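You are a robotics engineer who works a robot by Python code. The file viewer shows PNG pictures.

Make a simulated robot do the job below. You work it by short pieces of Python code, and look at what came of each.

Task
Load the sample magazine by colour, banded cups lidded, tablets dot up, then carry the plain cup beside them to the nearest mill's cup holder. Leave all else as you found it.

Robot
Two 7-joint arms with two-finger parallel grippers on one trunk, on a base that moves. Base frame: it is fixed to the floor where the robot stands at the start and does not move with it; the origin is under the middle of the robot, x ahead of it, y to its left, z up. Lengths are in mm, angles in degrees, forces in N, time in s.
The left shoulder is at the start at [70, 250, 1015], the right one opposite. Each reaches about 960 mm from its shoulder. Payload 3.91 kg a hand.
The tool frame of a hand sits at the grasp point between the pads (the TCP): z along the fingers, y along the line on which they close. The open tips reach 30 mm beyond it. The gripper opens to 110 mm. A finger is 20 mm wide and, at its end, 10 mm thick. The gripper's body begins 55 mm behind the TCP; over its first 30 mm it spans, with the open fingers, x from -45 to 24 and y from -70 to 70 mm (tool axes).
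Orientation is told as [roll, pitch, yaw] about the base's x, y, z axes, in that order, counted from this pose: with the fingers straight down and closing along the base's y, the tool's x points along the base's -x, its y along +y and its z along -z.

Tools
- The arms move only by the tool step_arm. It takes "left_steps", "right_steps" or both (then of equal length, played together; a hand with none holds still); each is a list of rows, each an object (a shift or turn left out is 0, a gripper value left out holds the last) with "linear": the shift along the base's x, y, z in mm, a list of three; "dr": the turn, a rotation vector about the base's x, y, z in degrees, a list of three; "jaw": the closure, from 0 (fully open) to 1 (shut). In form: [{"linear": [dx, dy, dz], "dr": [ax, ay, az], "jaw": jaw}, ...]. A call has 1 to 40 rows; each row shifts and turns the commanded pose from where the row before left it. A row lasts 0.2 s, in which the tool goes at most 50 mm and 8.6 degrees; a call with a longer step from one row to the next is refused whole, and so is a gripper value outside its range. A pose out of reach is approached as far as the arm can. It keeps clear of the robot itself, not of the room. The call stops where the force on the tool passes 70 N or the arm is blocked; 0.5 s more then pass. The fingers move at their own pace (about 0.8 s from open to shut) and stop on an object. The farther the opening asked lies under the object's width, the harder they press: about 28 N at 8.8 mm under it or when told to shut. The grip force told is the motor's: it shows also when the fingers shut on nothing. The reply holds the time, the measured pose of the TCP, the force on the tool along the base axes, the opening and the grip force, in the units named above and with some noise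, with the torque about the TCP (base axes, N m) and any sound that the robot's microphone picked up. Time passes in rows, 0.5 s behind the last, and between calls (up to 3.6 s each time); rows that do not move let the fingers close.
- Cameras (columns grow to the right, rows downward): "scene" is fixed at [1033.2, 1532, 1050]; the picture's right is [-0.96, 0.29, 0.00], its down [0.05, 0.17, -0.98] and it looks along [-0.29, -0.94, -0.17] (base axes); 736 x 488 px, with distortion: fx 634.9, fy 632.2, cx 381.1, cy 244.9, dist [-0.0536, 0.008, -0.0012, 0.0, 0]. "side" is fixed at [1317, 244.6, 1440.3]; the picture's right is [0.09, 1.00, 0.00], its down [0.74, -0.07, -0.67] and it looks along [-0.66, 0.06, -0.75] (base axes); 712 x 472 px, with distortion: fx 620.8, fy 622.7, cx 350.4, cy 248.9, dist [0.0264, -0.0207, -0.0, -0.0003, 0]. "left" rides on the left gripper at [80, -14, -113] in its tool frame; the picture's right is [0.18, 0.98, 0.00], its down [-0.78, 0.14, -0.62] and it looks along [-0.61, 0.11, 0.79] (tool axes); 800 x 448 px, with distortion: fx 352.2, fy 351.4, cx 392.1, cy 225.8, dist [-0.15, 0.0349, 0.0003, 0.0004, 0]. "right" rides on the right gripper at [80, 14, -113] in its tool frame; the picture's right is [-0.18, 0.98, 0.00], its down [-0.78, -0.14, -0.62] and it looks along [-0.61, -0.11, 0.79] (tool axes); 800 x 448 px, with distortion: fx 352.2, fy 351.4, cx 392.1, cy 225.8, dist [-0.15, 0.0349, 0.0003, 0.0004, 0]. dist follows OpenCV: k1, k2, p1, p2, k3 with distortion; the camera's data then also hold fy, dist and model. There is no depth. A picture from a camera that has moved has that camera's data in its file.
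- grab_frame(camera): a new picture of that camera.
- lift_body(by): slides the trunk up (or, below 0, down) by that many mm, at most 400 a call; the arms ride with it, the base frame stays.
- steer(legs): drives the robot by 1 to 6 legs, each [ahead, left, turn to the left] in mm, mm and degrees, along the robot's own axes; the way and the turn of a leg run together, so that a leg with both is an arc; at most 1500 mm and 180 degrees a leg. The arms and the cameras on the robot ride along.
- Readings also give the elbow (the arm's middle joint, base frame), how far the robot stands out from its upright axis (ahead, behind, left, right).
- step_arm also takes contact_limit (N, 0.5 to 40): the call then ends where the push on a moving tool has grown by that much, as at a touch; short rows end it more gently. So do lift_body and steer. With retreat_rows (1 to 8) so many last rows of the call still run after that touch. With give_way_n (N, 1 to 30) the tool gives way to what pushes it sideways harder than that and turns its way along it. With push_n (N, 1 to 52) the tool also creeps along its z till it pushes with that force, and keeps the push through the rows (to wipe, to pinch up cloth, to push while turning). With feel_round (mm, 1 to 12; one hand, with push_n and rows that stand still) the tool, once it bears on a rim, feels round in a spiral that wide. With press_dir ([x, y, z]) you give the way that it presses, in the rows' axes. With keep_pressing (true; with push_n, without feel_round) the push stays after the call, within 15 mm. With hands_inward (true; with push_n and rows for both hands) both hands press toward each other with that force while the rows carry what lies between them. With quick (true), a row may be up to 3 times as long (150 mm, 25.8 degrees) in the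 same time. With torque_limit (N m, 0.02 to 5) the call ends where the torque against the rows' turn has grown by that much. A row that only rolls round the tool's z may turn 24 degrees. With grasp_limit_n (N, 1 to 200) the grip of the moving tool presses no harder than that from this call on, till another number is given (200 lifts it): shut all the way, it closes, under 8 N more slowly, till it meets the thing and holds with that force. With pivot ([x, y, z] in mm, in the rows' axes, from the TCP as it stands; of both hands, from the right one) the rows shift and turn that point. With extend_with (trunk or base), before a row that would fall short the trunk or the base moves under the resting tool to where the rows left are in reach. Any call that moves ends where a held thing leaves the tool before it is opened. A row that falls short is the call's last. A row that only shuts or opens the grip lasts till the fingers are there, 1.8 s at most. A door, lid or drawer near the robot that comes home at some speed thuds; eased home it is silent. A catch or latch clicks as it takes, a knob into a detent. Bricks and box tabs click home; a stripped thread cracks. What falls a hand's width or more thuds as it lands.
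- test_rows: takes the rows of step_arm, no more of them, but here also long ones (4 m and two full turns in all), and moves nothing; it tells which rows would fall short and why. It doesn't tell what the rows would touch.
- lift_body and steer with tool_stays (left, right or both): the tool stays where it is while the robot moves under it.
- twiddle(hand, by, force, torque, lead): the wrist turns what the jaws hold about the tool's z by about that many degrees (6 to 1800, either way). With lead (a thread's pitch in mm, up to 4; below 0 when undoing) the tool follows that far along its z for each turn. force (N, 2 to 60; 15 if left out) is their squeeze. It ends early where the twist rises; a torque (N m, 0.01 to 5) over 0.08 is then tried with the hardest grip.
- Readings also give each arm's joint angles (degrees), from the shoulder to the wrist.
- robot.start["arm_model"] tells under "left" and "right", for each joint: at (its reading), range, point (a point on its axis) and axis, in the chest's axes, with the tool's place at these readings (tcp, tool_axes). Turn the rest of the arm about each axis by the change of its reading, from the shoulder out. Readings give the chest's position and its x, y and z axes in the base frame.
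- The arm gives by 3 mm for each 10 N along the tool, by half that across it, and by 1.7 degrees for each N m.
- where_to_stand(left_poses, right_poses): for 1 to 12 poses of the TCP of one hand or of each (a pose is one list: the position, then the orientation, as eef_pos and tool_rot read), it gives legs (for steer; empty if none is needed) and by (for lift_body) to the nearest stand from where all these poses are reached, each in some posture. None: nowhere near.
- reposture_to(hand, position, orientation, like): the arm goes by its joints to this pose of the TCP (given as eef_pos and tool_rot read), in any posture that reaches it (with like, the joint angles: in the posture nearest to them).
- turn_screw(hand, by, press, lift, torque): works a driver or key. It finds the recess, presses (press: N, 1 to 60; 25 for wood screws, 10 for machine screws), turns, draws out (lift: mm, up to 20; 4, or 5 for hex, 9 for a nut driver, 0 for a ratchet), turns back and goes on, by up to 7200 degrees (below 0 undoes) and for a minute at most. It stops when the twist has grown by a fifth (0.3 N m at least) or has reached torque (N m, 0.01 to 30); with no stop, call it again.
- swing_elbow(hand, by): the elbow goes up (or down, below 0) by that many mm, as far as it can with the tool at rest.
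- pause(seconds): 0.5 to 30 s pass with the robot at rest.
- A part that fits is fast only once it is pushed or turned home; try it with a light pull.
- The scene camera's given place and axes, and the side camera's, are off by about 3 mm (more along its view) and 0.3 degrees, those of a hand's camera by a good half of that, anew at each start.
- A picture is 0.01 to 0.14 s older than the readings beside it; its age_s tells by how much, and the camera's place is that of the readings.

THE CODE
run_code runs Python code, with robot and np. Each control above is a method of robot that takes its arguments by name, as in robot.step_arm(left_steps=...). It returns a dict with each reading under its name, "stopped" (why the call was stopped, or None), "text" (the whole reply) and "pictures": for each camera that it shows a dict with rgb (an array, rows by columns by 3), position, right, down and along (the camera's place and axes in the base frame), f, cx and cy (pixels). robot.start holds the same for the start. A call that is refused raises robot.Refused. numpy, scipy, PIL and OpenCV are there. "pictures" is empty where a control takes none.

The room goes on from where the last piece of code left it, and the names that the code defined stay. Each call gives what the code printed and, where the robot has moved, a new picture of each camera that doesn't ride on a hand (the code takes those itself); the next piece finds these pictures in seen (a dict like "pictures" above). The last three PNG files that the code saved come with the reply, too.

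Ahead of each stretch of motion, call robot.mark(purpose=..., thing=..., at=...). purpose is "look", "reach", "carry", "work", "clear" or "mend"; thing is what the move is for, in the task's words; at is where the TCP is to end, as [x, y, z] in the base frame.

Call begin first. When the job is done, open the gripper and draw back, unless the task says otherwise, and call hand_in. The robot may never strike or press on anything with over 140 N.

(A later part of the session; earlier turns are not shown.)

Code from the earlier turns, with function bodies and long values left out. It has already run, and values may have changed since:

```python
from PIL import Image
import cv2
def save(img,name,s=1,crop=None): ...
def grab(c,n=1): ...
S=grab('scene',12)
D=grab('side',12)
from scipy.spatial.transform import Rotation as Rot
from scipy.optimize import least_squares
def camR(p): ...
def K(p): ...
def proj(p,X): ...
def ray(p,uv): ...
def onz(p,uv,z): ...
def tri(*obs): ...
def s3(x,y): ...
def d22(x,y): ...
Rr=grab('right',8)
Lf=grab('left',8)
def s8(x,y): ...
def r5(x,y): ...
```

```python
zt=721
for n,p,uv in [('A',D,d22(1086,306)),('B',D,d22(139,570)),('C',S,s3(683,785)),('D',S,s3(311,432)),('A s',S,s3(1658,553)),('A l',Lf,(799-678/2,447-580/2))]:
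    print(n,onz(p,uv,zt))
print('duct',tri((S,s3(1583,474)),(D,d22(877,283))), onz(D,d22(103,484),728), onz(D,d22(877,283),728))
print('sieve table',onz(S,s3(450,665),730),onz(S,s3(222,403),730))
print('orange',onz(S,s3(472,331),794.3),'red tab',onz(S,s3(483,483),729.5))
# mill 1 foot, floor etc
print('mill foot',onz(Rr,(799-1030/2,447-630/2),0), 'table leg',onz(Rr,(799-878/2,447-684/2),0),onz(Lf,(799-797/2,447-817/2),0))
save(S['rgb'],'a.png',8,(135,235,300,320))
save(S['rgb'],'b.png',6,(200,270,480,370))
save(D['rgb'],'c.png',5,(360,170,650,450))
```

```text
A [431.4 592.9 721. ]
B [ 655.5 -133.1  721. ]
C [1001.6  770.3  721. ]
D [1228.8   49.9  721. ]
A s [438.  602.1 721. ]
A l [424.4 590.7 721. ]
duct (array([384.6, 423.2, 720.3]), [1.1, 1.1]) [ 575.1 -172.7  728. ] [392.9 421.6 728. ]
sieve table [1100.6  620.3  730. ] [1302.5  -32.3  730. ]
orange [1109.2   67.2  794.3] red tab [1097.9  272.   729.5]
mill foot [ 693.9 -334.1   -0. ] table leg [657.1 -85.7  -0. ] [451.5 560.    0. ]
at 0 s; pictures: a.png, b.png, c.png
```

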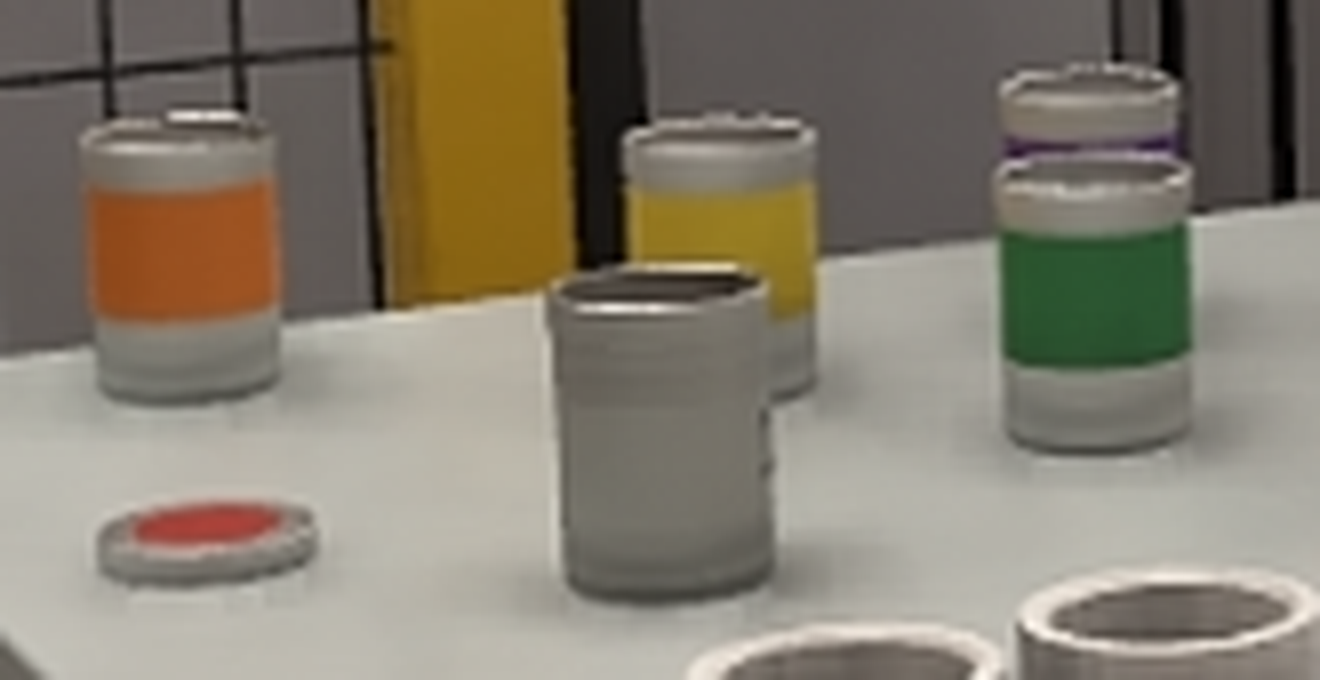

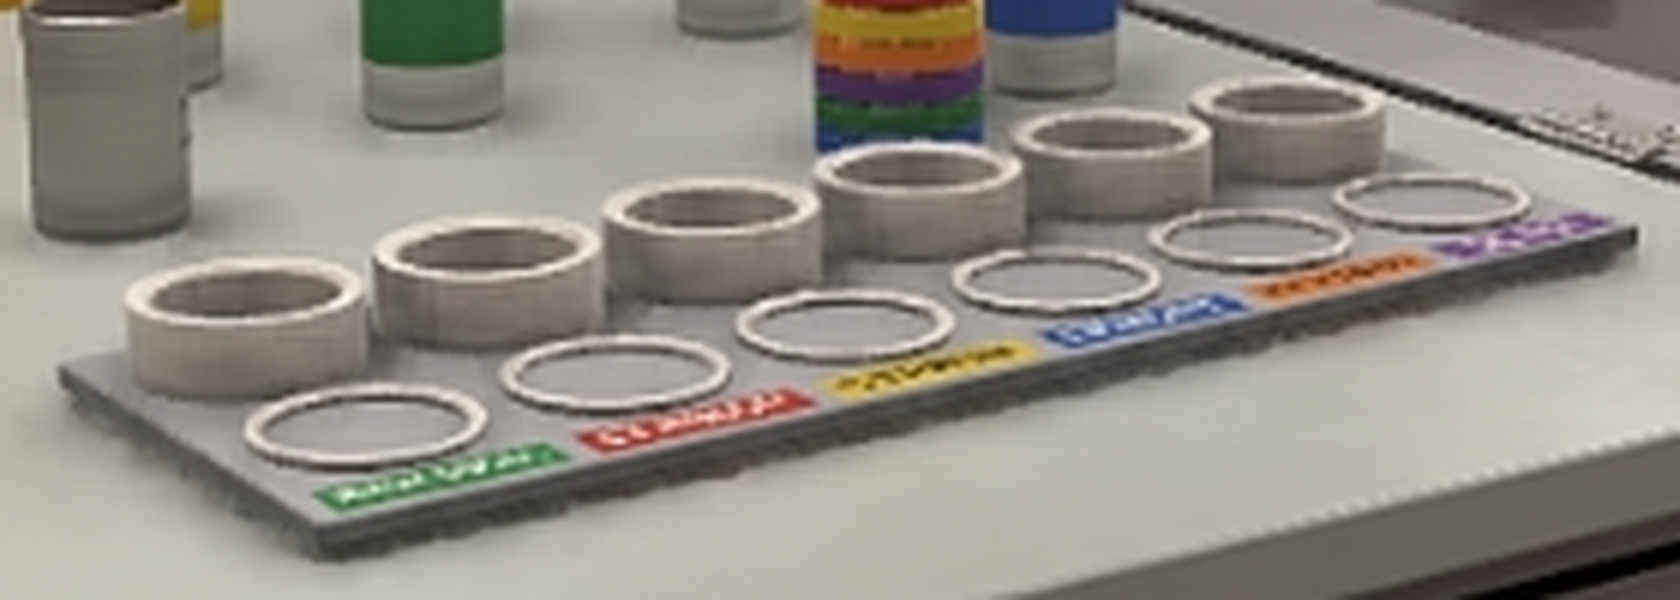

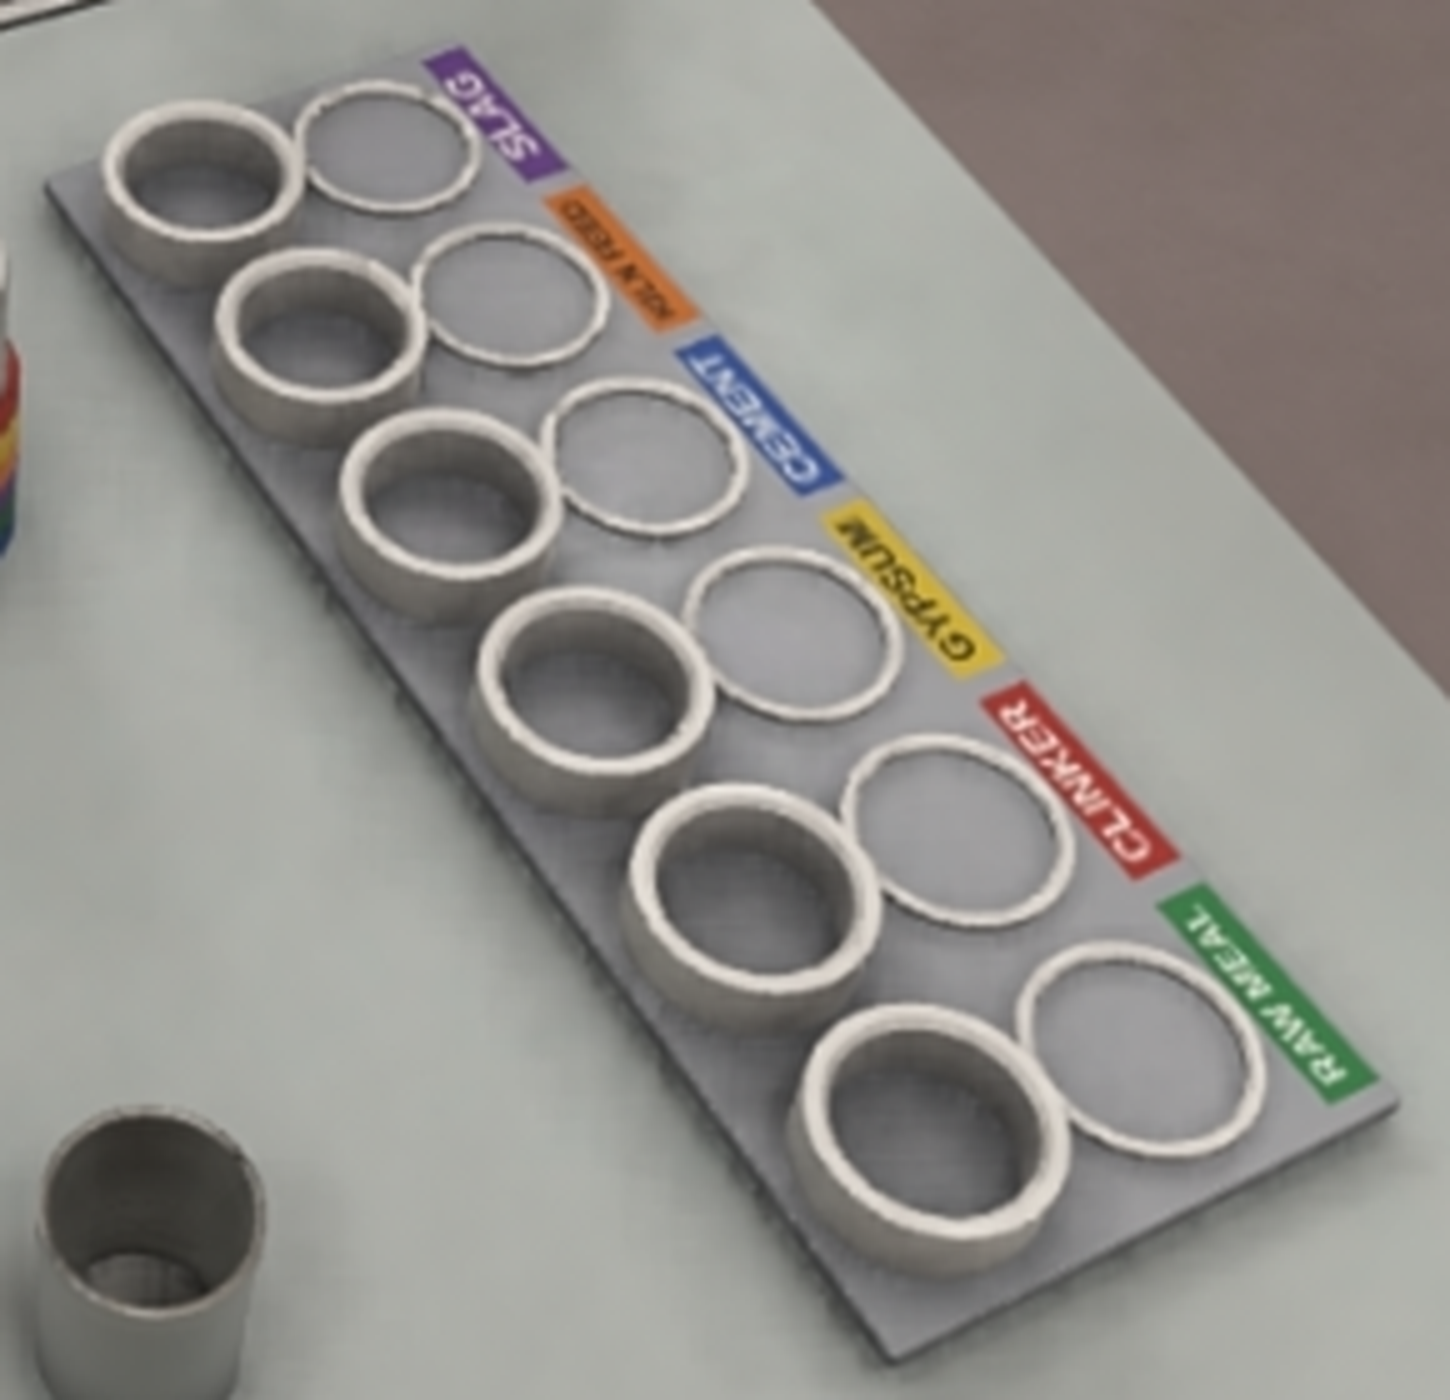

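```python
from scipy.ndimage import map_coordinates, gaussian_filter
def circ(c,r,a): 
    a=np.radians(a); return np.c_[c[0]+r*np.cos(a),c[1]+r*np.sin(a),np.full(len(a),c[2])]
def samp(img,pts):
    return np.stack([map_coordinates(img[...,k],[pts[...,1],pts[...,0]],order=3,mode='nearest') for k in range(img.shape[2])],-1)
def overlay(p,circles,name,crop,s,rot=False,pts=None):
    im=Image.fromarray(np.clip(p['rgb'],0,255).astype(np.uint8)).crop(crop); im=im.resize((int(im.width*s),int(im.height*s)),Image.BICUBIC)
    a=np.array(im)
    for c,r in circles:
        uv=proj(p,circ(c,r,np.arange(0,360,6.)))
        for q in ((uv-crop[:2]+.5)*s-.5): 
            if np.all(np.abs(q)<1e5): cv2.circle(a,(int(round(q[0])),int(round(q[1]))),1,(255,0,255),-1)
    if pts is not None:
        for q in ((np.asarray(pts)-crop[:2]+.5)*s-.5): cv2.circle(a,(int(round(q[0])),int(round(q[1]))),2,(0,255,255),-1)
    if rot: a=a[::-1,::-1]
    Image.fromarray(a).save(name)
def rectify(p,c,z,half,res=0.2):
    n=int(2*half/res); g=(np.arange(n)-n/2+.5)*res
    X,Y=np.meshgrid(g,g)  # picture: up=+x, left=+y
    W=np.c_[c[0]-Y.ravel(),c[1]-X.ravel(),np.full(n*n,z)]
    uv=proj(p,W).astype(np.float32).reshape(n,n,2)
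    return cv2.remap(np.asarray(p['rgb'],np.float32),uv[...,0],uv[...,1],cv2.INTER_CUBIC)
cols=['purple','orange','blue','yellow','red','green']
s0=np.array([618.7,390,753.1]);s5=np.array([964.1,518.3,753.1]);r0=np.array([593,455.9,735.2]);r5_=np.array([939.4,585.5,735.2])
sock={c:s0+(s5-s0)*i/5 for i,c in enumerate(cols)}; ring={c:r0+(r5_-r0)*i/5 for i,c in enumerate(cols)}
cup={'blue':[648.7,219.3,794.2],'red':[738.2,90.4,794.2],'purple':[856.2,71,794.2],'green':[872.6,204.5,794.2],'yellow':[964.9,124.2,794.2],'plain':[989.9,320.3,794.2],'orange':[1109.2,67.2,794.2]}
def radial(p,c,rs):
    out=[]
    for r in rs: out.append(samp(p['rgb'],proj(p,circ(c,r,np.arange(0,360,5.)))).mean())
    return np.array(out)
rs=np.arange(20,40,1.)
print(rs)
for n,c in [('sock',sock['green']),('sock',sock['yellow']),('ring',ring['green']),('ring',ring['yellow']),('cup',cup['green']),('cup',cup['blue']),('plain',cup['plain']),('tab',[723.1,289.8,828.5])]:
    print(n,radial(D,c,rs).round(0))
C=[(sock[c],r) for c in cols for r in (28,34.5)]+[(ring[c],r) for c in cols for r in (29,33)]+[(cup[c],26) for c in cup]+[([cup[c][0],cup[c][1],721],25) for c in cup]+[([723.1,289.8,828.5],25.7),([723.1,289.8,785.5],28.5),([723.1,289.8,721],28.5),([1097.9,272,729.5],25.7)]
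overlay(D,C,'a.png',(140,170,660,472),3.2)
overlay(S,C,'b.png',(130,230,480,370),4.8)
```

```text
[20. 21. 22. 23. 24. 25. 26. 27. 28. 29. 30. 31. 32. 33. 34. 35. 36. 37. 38. 39.]
sock [ 88.  89.  89.  88.  94. 118. 156. 186. 199. 204. 200. 183. 160. 137. 121. 115. 114. 115. 115. 116.]
sock [ 95.  97.  97.  96. 100. 122. 157. 183. 195. 200. 198. 181. 156. 133. 119. 114. 114. 115. 116. 116.]
ring [150. 148. 145. 140. 131. 127. 141. 171. 198. 211. 199. 166. 141. 137. 140. 141. 143. 144. 144. 144.]
ring [157. 155. 152. 146. 138. 136. 147. 170. 193. 203. 192. 167. 148. 144. 146. 146. 145. 144. 142. 141.]
cup [ 69.  68.  72.  96. 133. 152. 147. 139. 136. 136. 134. 132. 128. 124. 122. 123. 123. 124. 125. 125.]
cup [ 59.  60.  69.  94. 125. 142. 139. 128. 120. 116. 115. 115. 114. 112. 110. 108. 107. 107. 108. 110.]
plain [ 60.  60.  62.  77. 103. 123. 136. 140. 140. 141. 141. 141. 141. 142. 142. 142. 143. 143. 143. 144.]
tab [182. 184. 184. 184. 179. 163. 147. 142. 142. 144. 144. 145. 145. 145. 145. 144. 144. 144. 143. 143.]
at 0 s; pictures: a.png, b.png
```

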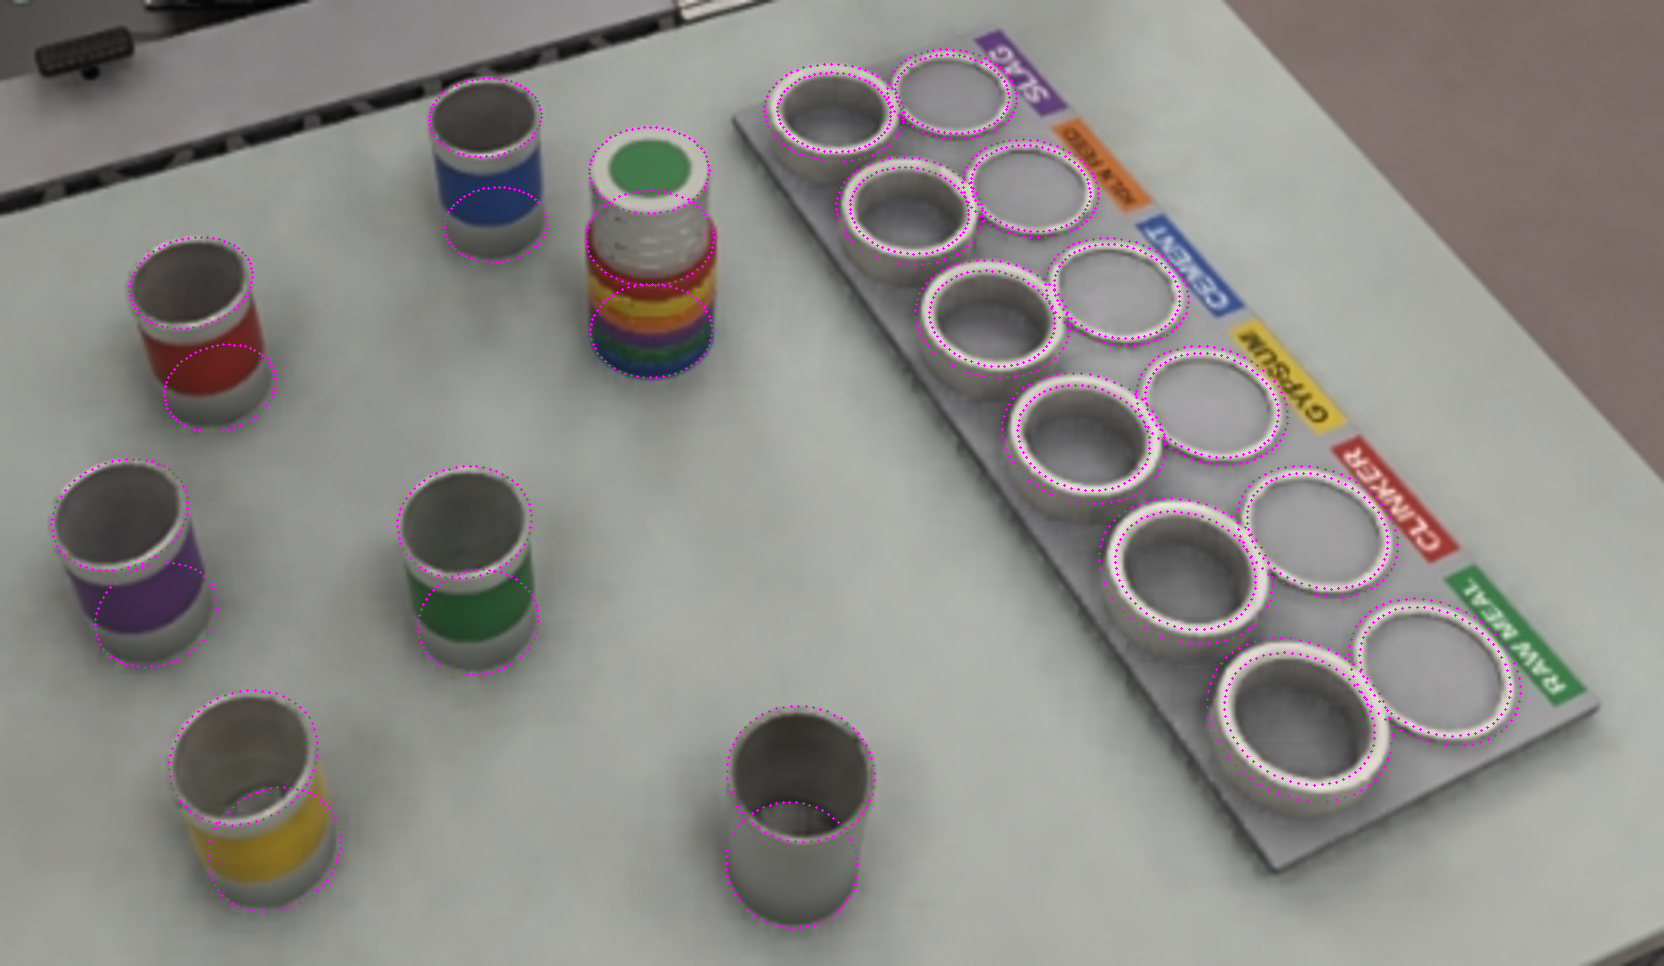

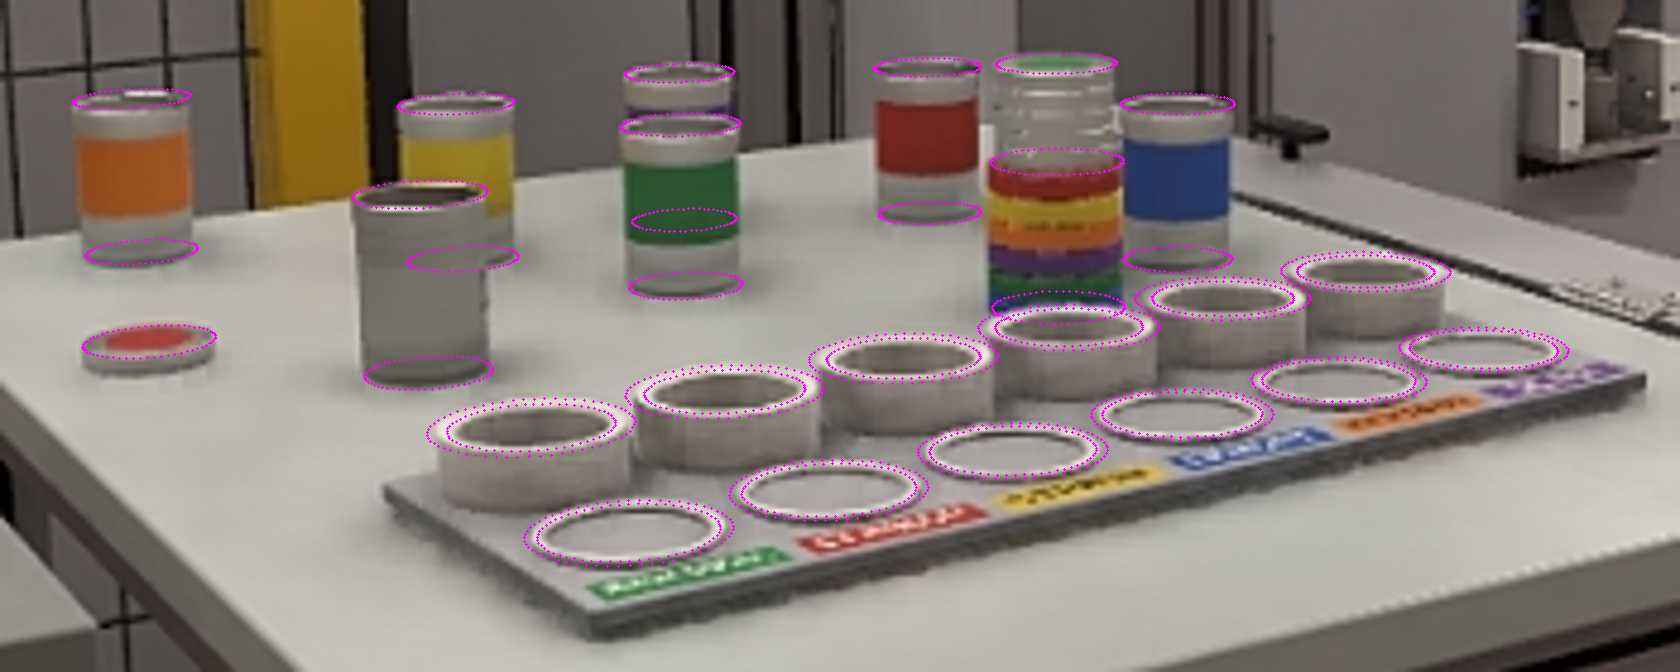

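```python
R0=np.array([[-1,0,0],[0,1,0],[0,0,-1.]])
def Rtool(rpy): return Rot.from_euler('xyz',rpy,degrees=True).as_matrix()@R0
def rpy_of(R): return Rot.from_matrix(R@R0.T).as_euler('xyz',degrees=True)
AM=robot.start['arm_model']
def fk(hand,q,chest_p,chest_R):
    m=AM[hand];pts=np.array(m['point'],float);ax=np.array(m['axis'],float)
    R=np.eye(3);t=np.zeros(3);J=[]
    for i in range(7):
        J.append(R@pts[i]+t)
        Ri=Rot.from_rotvec(ax[i]/np.linalg.norm(ax[i])*np.radians(q[i]-m['at'][i])).as_matrix()
        t=R@(pts[i]-Ri@pts[i])+t; R=R@Ri
    p=R@np.array(m['tcp'])+t; Rt=R@np.array(m['tool_axes']).T
    return chest_p+chest_R@p, chest_R@Rt, chest_p+np.array(J)@chest_R.T
def ik(hand,p,R,chest_p,chest_R,q0,w=0.02):
    rg=np.array(AM[hand]['range'])
    def f(q):
        P_,R_,J=fk(hand,q,chest_p,chest_R)
        return np.r_[P_-p,200*Rot.from_matrix(R_@R.T).as_rotvec(),w*(q-q0)]
    s=least_squares(f,np.clip(q0,rg[:,0]+2.1,rg[:,1]-2.1),bounds=(rg[:,0]+2,rg[:,1]-2))
    return s.x,np.linalg.norm(s.fun[:6]),fk(hand,s.x,chest_p,chest_R)[2]
def Rz(a): return Rot.from_euler('z',a,degrees=True).as_matrix()
poses=[[723,290,853,0,0,110.5],[723,290,900,0,0,110.5],[939,585,763,0,0,110.5],[593,456,763,0,0,110.5],[1098,272,753,0,0,110.5],[1109,67,800,0,0,20.5],[1109,67,880,0,0,20.5],[649,219,800,0,0,20.5],[738,90,800,0,0,20.5],[964,518,850,0,0,20.5],[619,390,810,0,0,20.5],[723,290,755,0,0,20.5]]
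print(robot.where_to_stand(right_poses=poses))
A=np.array([431.4,592.9]);tu=np.array([np.cos(np.radians(17.2)),np.sin(np.radians(17.2))]);tv=np.array([tu[1],-tu[0]])
for (u,v,h,dz) in [(-330,250,42,0),(-330,250,42,80),(-330,230,37,60),(-340,250,47,80)]:
    b=A+u*tu+v*tv; print('stand',b,h,dz)
    q=np.array(AM['right']['at'])
    for ps in poses:
        q,e,J=ik('right',np.array(ps[:3]),Rtool(ps[3:]),np.r_[b,1014+dz],Rz(h),np.array(AM['right']['at']))
        print(ps,q.round(0),round(e,1),J[3].round(0))
```

```text
{'stopped': None, 'text': 'legs: [[300.0, 0.0, 0.0], [0.0, 0.0, 90.0]]\nby: 200.0', 'legs': [[300.0, 0.0, 0.0], [0.0, 0.0, 90.0]], 'by': 200.0, 'pictures': {}}
stand [190.1 256.5] 42 0
[723, 290, 853, 0, 0, 110.5] [ 124.   65. -125.  136.  -90.   83. -170.] 56.4 [ 764.  -44. 1108.]
[723, 290, 900, 0, 0, 110.5] [  73.   64.  -55.  132.  -84.  113. -170.] 53.5 [781. -25. 968.]
[939, 585, 763, 0, 0, 110.5] [ 113.   22. -145.   84.  -92.   41. -170.] 113.7 [ 764.  247. 1143.]
[593, 456, 763, 0, 0, 110.5] [  77.   39.  -87.  125. -101.   92. -163.] 0.0 [801. 150. 945.]
[1098, 272, 753, 0, 0, 110.5] [ 111.   58. -145.   89. -125.   41. -170.] 163.6 [ 790.   10. 1080.]
[1109, 67, 800, 0, 0, 20.5] [  89.   74.  -93.   59.  -90.   86. -170.] 14.5 [ 760.  -78. 1011.]
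[1109, 67, 880, 0, 0, 20.5] [ 103.   73.  -99.   59.  -90.   93. -170.] 15.6 [ 759.  -78. 1040.]
[649, 219, 800, 0, 0, 20.5] [  86.   84.  -91.  142.  -91.   88. -100.] 19.2 [ 720. -137. 1008.]
[738, 90, 800, 0, 0, 20.5] [  82.  109.  -88.  135.  -93.   84. -132.] 0.0 [ 585. -245. 1029.]
[964, 518, 850, 0, 0, 20.5] [  86.   34.  -78.   60.  -98.   97. -134.] 0.0 [802. 188. 997.]
[619, 390, 810, 0, 0, 20.5] [ 75.  50. -76. 133. -95.  98. -78.] 0.0 [801.  72. 948.]
[723, 290, 755, 0, 0, 20.5] [  72.   73.  -82.  129. -100.   86. -102.] 0.0 [758. -78. 973.]
stand [190.1 256.5] 42 80
[723, 290, 853, 0, 0, 110.5] [ 127.   59. -145.  135. -100.   65. -170.] 42.7 [ 770.  -13. 1211.]
[723, 290, 900, 0, 0, 110.5] [ 135.   58. -145.  137.  -94.   68. -170.] 50.5 [ 757.  -23. 1236.]
[939, 585, 763, 0, 0, 110.5] [ 104.   21. -145.   79.  -96.   37. -170.] 105.7 [ 772.  264. 1172.]
[593, 456, 763, 0, 0, 110.5] [  75.   38.  -97.  121. -109.   82. -164.] 0.0 [ 798.  152. 1008.]
[1098, 272, 753, 0, 0, 110.5] [ 102.   56. -145.   83. -130.   31. -170.] 147.4 [ 798.   28. 1125.]
[1109, 67, 800, 0, 0, 20.5] [  77.   72.  -88.   57.  -90.   78. -170.] 16.2 [ 762.  -71. 1062.]
[1109, 67, 880, 0, 0, 20.5] [  89.   74.  -93.   59.  -90.   86. -170.] 14.5 [ 760.  -78. 1091.]
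[649, 219, 800, 0, 0, 20.5] [  71.   83.  -93.  142. -108.   79.  -97.] 5.7 [ 722. -134. 1069.]
[738, 90, 800, 0, 0, 20.5] [  72.  105.  -95.  133. -102.   70. -129.] 0.0 [ 608. -232. 1119.]
[964, 518, 850, 0, 0, 20.5] [  81.   34.  -80.   59.  -99.   90. -134.] 0.0 [ 799.  186. 1042.]
[619, 390, 810, 0, 0, 20.5] [  69.   50.  -83.  131. -107.   91.  -79.] 0.0 [794.  63. 997.]
[723, 290, 755, 0, 0, 20.5] [  65.   71.  -88.  125. -109.   78. -102.] 0.0 [ 759.  -68. 1031.]
stand [184.2 275.6] 37 60
[723, 290, 853, 0, 0, 110.5] [ 129.   53. -145.  134.  -99.   63. -170.] 52.3 [ 741.  -10. 1220.]
[723, 290, 900, 0, 0, 110.5] [ 137.   52. -145.  136.  -93.   65. -170.] 61.3 [ 724.  -20. 1248.]
[939, 585, 763, 0, 0, 110.5] [ 106.   16. -145.   79.  -96.   36. -170.] 113.3 [ 751.  261. 1164.]
[593, 456, 763, 0, 0, 110.5] [  76.   36.  -95.  121. -106.   85. -167.] 0.0 [781. 139. 993.]
[1098, 272, 753, 0, 0, 110.5] [ 103.   51. -145.   82. -130.   30. -170.] 154.3 [ 778.   29. 1116.]
[1109, 67, 800, 0, 0, 20.5] [  83.   66.  -94.   54.  -90.   78. -170.] 23.8 [ 749.  -59. 1050.]
[1109, 67, 880, 0, 0, 20.5] [  93.   67.  -96.   55.  -90.   86. -170.] 23.0 [ 747.  -65. 1081.]
[649, 219, 800, 0, 0, 20.5] [  70.   80.  -87.  142. -105.   83. -101.] 0.0 [ 693. -145. 1043.]
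[738, 90, 800, 0, 0, 20.5] [  74.  101.  -91.  131.  -99.   75. -132.] 0.0 [ 587. -234. 1088.]
[964, 518, 850, 0, 0, 20.5] [  83.   28.  -81.   55.  -99.   92. -137.] 0.0 [ 779.  197. 1033.]
[619, 390, 810, 0, 0, 20.5] [  71.   47.  -82.  129. -104.   93.  -83.] 0.0 [774.  54. 982.]
[723, 290, 755, 0, 0, 20.5] [  67.   67.  -86.  124. -107.   81. -105.] 0.0 [ 736.  -75. 1008.]
stand [180.5 253.5] 47 80
[723, 290, 853, 0, 0, 110.5] [ 128.   68. -145.  136. -102.   72. -170.] 47.5 [ 772.  -20. 1178.]
[723, 290, 900, 0, 0, 110.5] [ 136.   68. -145.  138.  -95.   76. -170.] 54.1 [ 762.  -31. 1197.]
[939, 585, 763, 0, 0, 110.5] [ 105.   28. -145.   81.  -97.   39. -170.] 103.2 [ 780.  265. 1170.]
[593, 456, 763, 0, 0, 110.5] [  74.   45.  -96.  124. -109.   82. -163.] 0.0 [ 802.  155. 1011.]
[1098, 272, 753, 0, 0, 110.5] [ 102.   63. -145.   84. -132.   32. -170.] 149.9 [ 798.   32. 1118.]
[1109, 67, 800, 0, 0, 20.5] [  71.   79.  -83.   58.  -90.   77. -170.] 19.0 [ 759.  -65. 1064.]
[1109, 67, 880, 0, 0, 20.5] [  91.   80.  -95.   60.  -90.   85. -170.] 17.6 [ 756.  -72. 1093.]
[649, 219, 800, 0, 0, 20.5] [  74.   90.  -98.  142. -107.   76. -100.] 11.3 [ 715. -129. 1085.]
[738, 90, 800, 0, 0, 20.5] [  72.  113.  -98.  133. -102.   68. -132.] 0.0 [ 597. -222. 1131.]
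[964, 518, 850, 0, 0, 20.5] [  80.   42.  -79.   63.  -99.   90. -133.] 0.0 [ 804.  184. 1042.]
[619, 390, 810, 0, 0, 20.5] [  68.   58.  -83.  133. -107.   89.  -79.] 0.0 [ 796.   65. 1009.]
[723, 290, 755, 0, 0, 20.5] [  65.   78.  -90.  127. -109.   74. -102.] 0.0 [ 758.  -63. 1050.]
at 0 s; pictures: scene, side
```

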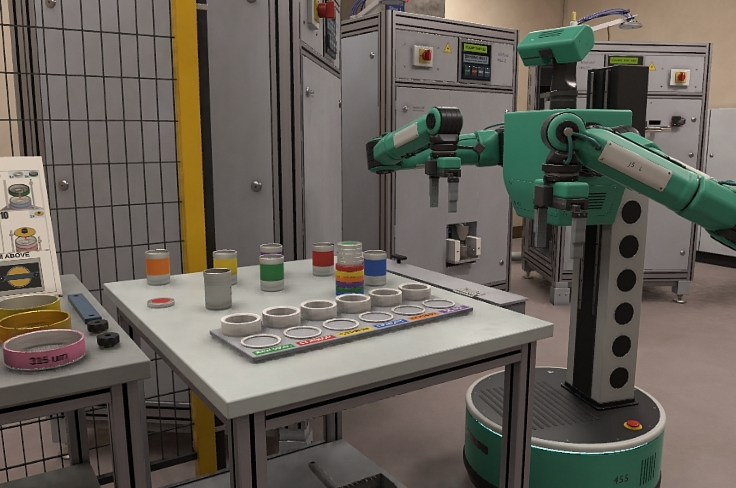

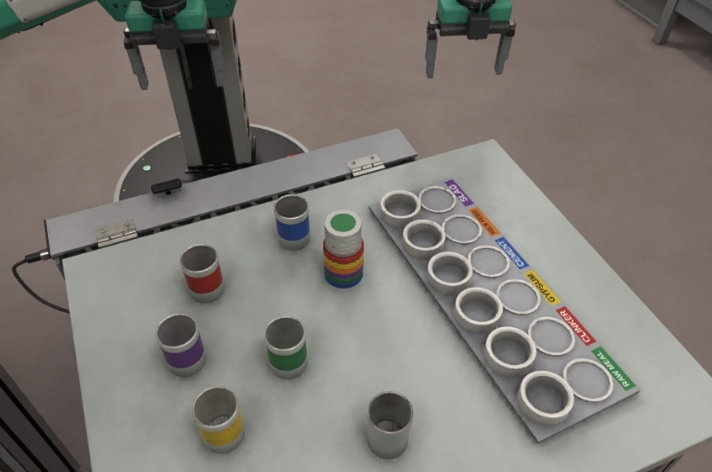

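```python
poses=[[723,290,853,0,0,-69.5],[723,290,900,0,0,-69.5],[939,585,763,0,0,-69.5],[593,456,763,0,0,-69.5],[1098,272,753,0,0,-69.5],[1109,67,800,0,0,-30],[1109,67,880,0,0,-30],[649,219,800,0,0,20.5],[649,219,880,0,0,20.5],[738,90,880,0,0,20.5],[964,518,850,0,0,20.5],[619,390,870,0,0,20.5],[723,290,755,0,0,20.5]]
for (u,v,h,dz) in [(-350,230,37,0),(-350,250,37,100),(-345,220,40,100),(-345,260,34,120)]:
    b=A+u*tu+v*tv; print('stand',b,h,dz)
    for ps in poses:
        q,e,J=ik('right',np.array(ps[:3]),Rtool(ps[3:]),np.r_[b,1014+dz],Rz(h),np.array(AM['right']['at']))
        print(ps,q.round(0),round(e,1),J[3].round(0),round(np.linalg.norm(J[5]-J[1])))
# mill 1 face
for z in (100,130,160): print(z,onz(Rr,(799-1050/2,447-560/2),z),onz(Rr,(799-1598/2,447-632/2),z))
```

```text
stand [165.1 269.7] 37 0
[723, 290, 853, 0, 0, -69.5] [ 79.  67. -72. 124. -89.  99. -17.] 0.0 [724. -76. 987.] 398
[723, 290, 900, 0, 0, -69.5] [ 84.  66. -70. 123. -84. 103. -16.] 0.0 [ 728.  -70. 1002.] 404
[939, 585, 763, 0, 0, -69.5] [  82.   14.  -80.   36. -101.   89.  -52.] 0.0 [729. 280. 965.] 744
[593, 456, 763, 0, 0, -69.5] [  65.   35.  -73.  121. -106.  102.    8.] 0.0 [747. 127. 879.] 417
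[1098, 272, 753, 0, 0, -69.5] [ 80.  40. -78.  33. -99.  87. -81.] 0.0 [768. 106. 965.] 749
[1109, 67, 800, 0, 0, -30] [  82.   58.  -78.   38.  -97.   91. -133.] 0.0 [749. -19. 988.] 740
[1109, 67, 880, 0, 0, -30] [  91.   58.  -78.   37. -100.   98. -134.] 0.0 [ 751.  -15. 1022.] 742
[649, 219, 800, 0, 0, 20.5] [  76.   80.  -80.  140.  -95.   90. -103.] 0.0 [ 675. -151.  995.] 301
[649, 219, 880, 0, 0, 20.5] [  83.   79.  -71.  140.  -81.   99. -103.] 0.0 [ 680. -145. 1008.] 305
[738, 90, 880, 0, 0, 20.5] [  88.  100.  -78.  128.  -84.   98. -134.] 0.0 [ 572. -237. 1019.] 372
[964, 518, 850, 0, 0, 20.5] [  88.   25.  -80.   47.  -98.   96. -142.] 0.0 [ 757.  213. 1006.] 722
[619, 390, 870, 0, 0, 20.5] [ 80.  46. -71. 127. -88. 104. -83.] 0.0 [766.  62. 971.] 378
[723, 290, 755, 0, 0, 20.5] [  72.   67.  -81.  123. -100.   88. -108.] 0.0 [720. -80. 963.] 403
stand [171.  250.6] 37 100
[723, 290, 853, 0, 0, -69.5] [  68.   64.  -76.  122. -101.   90.  -16.] 0.0 [ 732.  -80. 1045.] 407
[723, 290, 900, 0, 0, -69.5] [ 73.  64. -74. 123. -96.  95. -15.] 0.0 [ 736.  -79. 1063.] 401
[939, 585, 763, 0, 0, -69.5] [  77.    4.  -83.   18. -100.   79.  -60.] 0.1 [ 694.  316. 1025.] 767
[593, 456, 763, 0, 0, -69.5] [  55.   31.  -75.  114. -119.   97.    3.] 0.0 [723. 111. 915.] 455
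[1098, 272, 753, 0, 0, -69.5] [ 74.  32. -79.  22. -97.  78. -85.] 0.0 [ 763.  134. 1021.] 764
[1109, 67, 800, 0, 0, -30] [  73.   55.  -77.   37.  -95.   82. -133.] 0.0 [ 754.  -24. 1046.] 744
[1109, 67, 880, 0, 0, -30] [  80.   58.  -77.   41.  -97.   89. -130.] 0.0 [ 754.  -38. 1079.] 735
[649, 219, 800, 0, 0, 20.5] [  66.   74.  -89.  136. -110.   80. -100.] 0.0 [ 699. -141. 1062.] 326
[649, 219, 880, 0, 0, 20.5] [  73.   76.  -81.  140.  -98.   88. -100.] 0.0 [ 697. -148. 1083.] 305
[738, 90, 880, 0, 0, 20.5] [  78.   97.  -87.  130.  -95.   82. -131.] 0.0 [ 593. -247. 1121.] 364
[964, 518, 850, 0, 0, 20.5] [  81.   21.  -82.   43.  -99.   87. -142.] 0.0 [ 753.  214. 1060.] 731
[619, 390, 870, 0, 0, 20.5] [  73.   44.  -80.  125. -101.   95.  -84.] 0.0 [ 766.   51. 1029.] 390
[723, 290, 755, 0, 0, 20.5] [  65.   62.  -88.  117. -110.   78. -106.] 0.0 [ 733.  -71. 1028.] 435
stand [166.9 280.7] 40 100
[723, 290, 853, 0, 0, -69.5] [  69.   74.  -79.  126. -100.   86.  -18.] 0.0 [ 718.  -79. 1071.] 385
[723, 290, 900, 0, 0, -69.5] [ 74.  74. -77. 127. -94.  91. -18.] 0.0 [ 719.  -80. 1084.] 379
[939, 585, 763, 0, 0, -69.5] [  74.   20.  -80.   40. -103.   81.  -51.] 0.0 [ 738.  280. 1013.] 738
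[593, 456, 763, 0, 0, -69.5] [  53.   40.  -74.  120. -119.   96.    4.] 0.0 [732. 114. 924.] 421
[1098, 272, 753, 0, 0, -69.5] [ 71.  43. -78.  32. -97.  78. -82.] 0.0 [ 769.  119. 1020.] 751
[1109, 67, 800, 0, 0, -30] [  71.   62.  -76.   37.  -93.   81. -135.] 0.0 [ 751.   -7. 1050.] 742
[1109, 67, 880, 0, 0, -30] [  79.   65.  -77.   42.  -96.   89. -133.] 0.0 [ 749.  -21. 1081.] 733
[649, 219, 800, 0, 0, 20.5] [  66.   84.  -92.  139. -111.   76. -103.] 0.0 [ 677. -137. 1089.] 309
[649, 219, 880, 0, 0, 20.5] [  76.   87.  -85.  142.  -97.   85. -105.] 2.6 [ 667. -148. 1105.] 290
[738, 90, 880, 0, 0, 20.5] [  79.  107.  -90.  130.  -94.   81. -137.] 0.0 [ 558. -228. 1131.] 363
[964, 518, 850, 0, 0, 20.5] [  80.   32.  -81.   54.  -99.   88. -139.] 0.0 [ 770.  203. 1056.] 704
[619, 390, 870, 0, 0, 20.5] [  72.   53.  -80.  131. -101.   94.  -84.] 0.0 [ 765.   50. 1038.] 357
[723, 290, 755, 0, 0, 20.5] [  65.   71.  -90.  121. -110.   75. -107.] 0.0 [ 723.  -66. 1049.] 414
stand [178.7 242.5] 34 120
[723, 290, 853, 0, 0, -69.5] [  65.   57.  -75.  120. -105.   91.  -16.] 0.0 [ 734.  -80. 1042.] 421
[723, 290, 900, 0, 0, -69.5] [ 70.  58. -74. 121. -99.  95. -15.] 0.0 [ 739.  -79. 1062.] 413
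[939, 585, 763, 0, 0, -69.5] [ 76.  -5. -84.   6. -99.  75. -65.] 9.7 [ 663.  333. 1041.] 771
[593, 456, 763, 0, 0, -69.5] [  54.   26.  -77.  109. -122.   97.    1.] 0.0 [712. 107. 920.] 478
[1098, 272, 753, 0, 0, -69.5] [ 74.  21. -80.   6. -96.  76. -92.] 2.4 [ 749.  174. 1035.] 771
[1109, 67, 800, 0, 0, -30] [  72.   50.  -78.   34.  -96.   80. -132.] 0.0 [ 756.  -25. 1055.] 748
[1109, 67, 880, 0, 0, -30] [  79.   53.  -78.   40.  -97.   87. -129.] 0.0 [ 756.  -44. 1090.] 737
[649, 219, 800, 0, 0, 20.5] [  65.   67.  -90.  133. -113.   80.  -98.] 0.0 [ 707. -140. 1060.] 343
[649, 219, 880, 0, 0, 20.5] [  71.   69.  -82.  137. -102.   88.  -98.] 0.0 [ 708. -147. 1084.] 318
[738, 90, 880, 0, 0, 20.5] [  74.   91.  -86.  129.  -97.   81. -128.] 0.0 [ 611. -253. 1131.] 369
[964, 518, 850, 0, 0, 20.5] [  80.   14.  -83.   36.  -99.   85. -145.] 0.0 [ 740.  225. 1072.] 745
[619, 390, 870, 0, 0, 20.5] [  72.   39.  -83.  122. -104.   94.  -85.] 0.0 [ 763.   50. 1038.] 408
[723, 290, 755, 0, 0, 20.5] [  65.   56.  -89.  114. -112.   78. -106.] 0.0 [ 735.  -70. 1030.] 452
100 [ 757.1 -362.   100. ] [  450.4 -1192.2   100. ]
130 [ 743.3 -347.7  130. ] [  446.7 -1150.4   130. ]
160 [ 729.5 -333.5  160. ] [  443.1 -1108.6   160. ]
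at 0 s; pictures: none, as the robot has not moved
```

```python
import pickle
st=dict(robot.start)
OBS=[]  # pictures kept for calibration
def upd(r):
    global st
    for k,v in r.items():
        if k not in('pictures',): st[k]=v
    return r
def brief(r,h='right'):
    print('t',r.get('time_s'),'stop',r['stopped'],'|',h,r[h+'_eef_pos'],r[h+'_tool_rot'],'F',r[h+'_wrist_force'],'gap',r[h+'_finger_gap'],r[h+'_finger_force'],'elbow',r[h+'_elbow'],'q',r[h+'_joint angles'])
    for l in r['text'].split('\n'):
        if not any(l.startswith(k) for k in ('left_','right_','time_s','trunk travel','robot x','stands out','chest')): print('   >',l)
def arc_leg(x,y,h):
    x0,y0,h0=st['robot x, y, heading']; d=Rz(-h0)[:2,:2]@np.array([x-x0,y-y0]); th=np.radians(h-h0)
    if abs(th)<1e-3: return [float(d[0]),float(d[1]),float(h-h0)]
    V=np.array([[np.sin(th),-(1-np.cos(th))],[1-np.cos(th),np.sin(th)]])/th
    v=np.linalg.solve(V,d); return [float(v[0]),float(v[1]),float(h-h0)]
S0,D0,Rr0,Lf0=S,D,Rr,Lf
st0=dict(st)
leg=arc_leg(170,283,38);print(leg)
robot.mark(purpose='reach',thing='tablets and cups on the table',at=[467,580,892])
r=upd(robot.steer(legs=[leg])); print(r['text'])
R1=grab('right',6)
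save(R1['rgb'][::-1,::-1],'a.png',2)
```

```text
[252.66961801027549, 216.43156894378635, 38.1]
time_s: 2.6
left_eef_pos: [134.3, 940.0, 864.2]
left_tool_rot: [-0.1, 0.1, 38.8]
left_wrist_force: [0.5, 0.0, -0.5]
left_torque: [-0.01, -0.02, -0.04]
left_finger_gap: 110.0
left_finger_force: 0.0
left_joint angles: [-10.2, 71.8, 30.5, 119.8, 83.2, -115.6, 21.8]
left_elbow: [-181.1, 820.3, 899.5]
right_eef_pos: [457.0, 589.2, 891.1]
right_tool_rot: [-0.3, 0.2, 38.8]
right_wrist_force: [0.2, -0.2, 0.1]
right_torque: [-0.04, 0.04, -0.02]
right_finger_gap: 109.8
right_finger_force: 0.0
right_joint angles: [85.3, 10.3, -75.0, 111.8, -89.0, 104.9, -79.0]
right_elbow: [718.0, 340.8, 989.9]
trunk travel left (down, up): [-450.0, 490.0]
robot x, y, heading: [163.6, 283.5, 38.9]
stands out: [531.0, 290.0, 713.0, 372.0]
chest position: [165.4, 289.4, 1014.4]
chest axes: [[0.7792, 0.6268, -0.0032], [-0.6268, 0.7792, -0.0023], [0.0011, 0.0038, 1.0]]
at 3 s; pictures: scene, side, a.png
```

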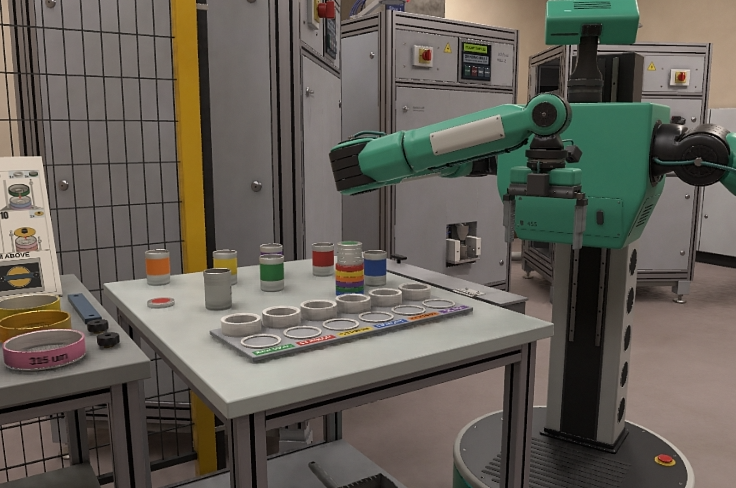

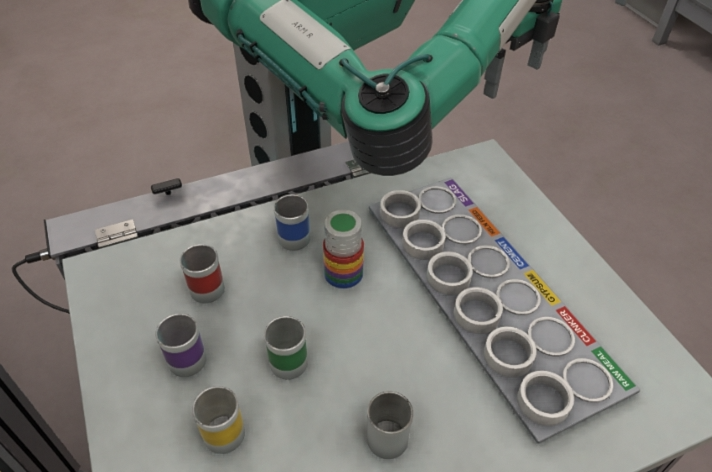

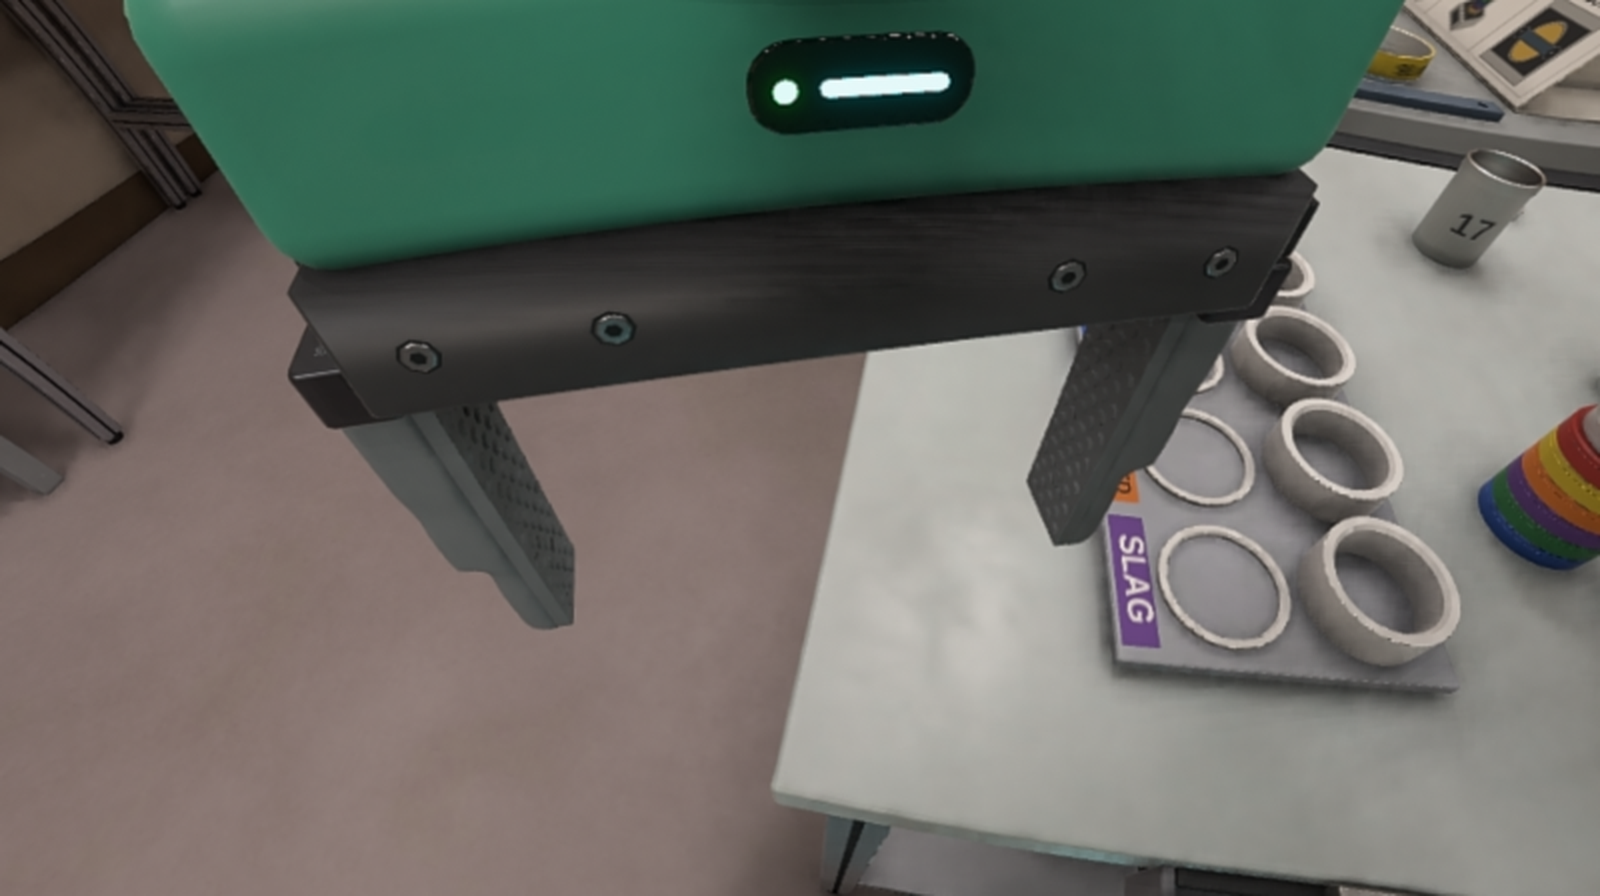

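```python
def grab(c,n=1):
    ps=[robot.grab_frame(camera=c)['pictures'][c] for i in range(n)]
    p=dict(ps[-1]); p['rgb']=np.mean([q['rgb'] for q in ps],0)
    for k in('position','right','down','along'): p[k]=np.mean([q[k] for q in ps],0)
    p['sd']=np.std([q['position'] for q in ps],0); p['sdr']=np.degrees(np.std([q['along'] for q in ps],0))
    return p
R1=grab('right',8); print(R1['position'],R1['sd'].round(3).tolist(),R1['sdr'].round(3).tolist())
g=robot.grab_frame(camera='right'); print(g.keys(), g['text'])
def pose(h='right'): return np.array(st[h+'_eef_pos'],float),Rtool(st[h+'_tool_rot'])
def make_path(p0,wps,blend=30):
    pts=[np.array(p0,float)]+[np.array(w,float) for w in wps]
    out=[pts[0]]
    for i in range(1,len(pts)-1):
        a,b,c=pts[i-1],pts[i],pts[i+1]; la=np.linalg.norm(b-a);lc=np.linalg.norm(c-b)
        if la<1e-6 or lc<1e-6: continue
        bl=blend[i-1] if np.ndim(blend) else blend
        ra=min(bl,la*(0.5 if i>1 else 0.7));rc=min(bl,lc*(0.5 if i<len(pts)-2 else 0.7))
        s=b+(a-b)/la*ra;e=b+(c-b)/lc*rc
        for t in np.linspace(0,1,15): out.append((1-t)**2*s+2*t*(1-t)*b+t*t*e)
    out.append(pts[-1]); out=np.array(out)
    L=np.r_[0,np.cumsum(np.linalg.norm(np.diff(out,axis=0),axis=1))]
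    return out,L
def rows_to(wps,R1_=None,h='right',jaw=None,jaw_at=0.0,vmax=45,blend=30,rot=(0,1),start=None,nmin=1,rotvec=None,wmax=8.2):
    p0,Rs=start if start is not None else pose(h)
    out,L=make_path(p0,wps,blend)
    rv=np.zeros(3) if R1_ is None else Rot.from_matrix(R1_@Rs.T).as_rotvec(degrees=True)
    if rotvec is not None: rv=np.array(rotvec,float)
    for n in range(nmin,200):
        k=np.arange(n)+.5; ramp=min(2.5,n/2)
        v=np.minimum(1,np.minimum(k,n-k)/ramp); s=np.r_[0,np.cumsum(v)]/v.sum()
        P_=np.stack([np.interp(s*L[-1],L,out[:,j]) for j in range(3)],1) if L[-1]>1e-6 else np.tile(p0,(n+1,1))
        f=np.clip((s-rot[0])/(rot[1]-rot[0]),0,1)
        if np.linalg.norm(np.diff(P_,axis=0),axis=1).max()<=vmax and np.diff(f).max()*np.linalg.norm(rv)<=wmax: break
    rows=[]
    for i in range(n):
        row={'linear':(P_[i+1]-P_[i]).tolist(),'dr':(rv*(f[i+1]-f[i])).tolist()}
        if jaw is not None and s[i+1]>jaw_at: row['jaw']=float(jaw)
        rows.append(row)
    return rows
def run(rows,h='right',show=True,**kw):
    r=upd(robot.step_arm(**{h+'_steps':rows},**kw))
    if show: brief(r,h)
    return r
def J(gap): return float(np.clip(1-gap/110,0,1))
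rows=rows_to([[640,400,910],[723,290,900]],Rtool([0,0,-69.5]),jaw=J(70))
print(len(rows)); print(robot.test_rows(right_steps=rows)['text'])
```

```text
[ 386.2  551.3 1005. ] [0.0, 0.0, 0.0] [0.0, 0.0, 0.0]
dict_keys(['stopped', 'text', 'taken', 'pictures']) taken
16
every row is in reach
at 3 s; pictures: scene, side
```

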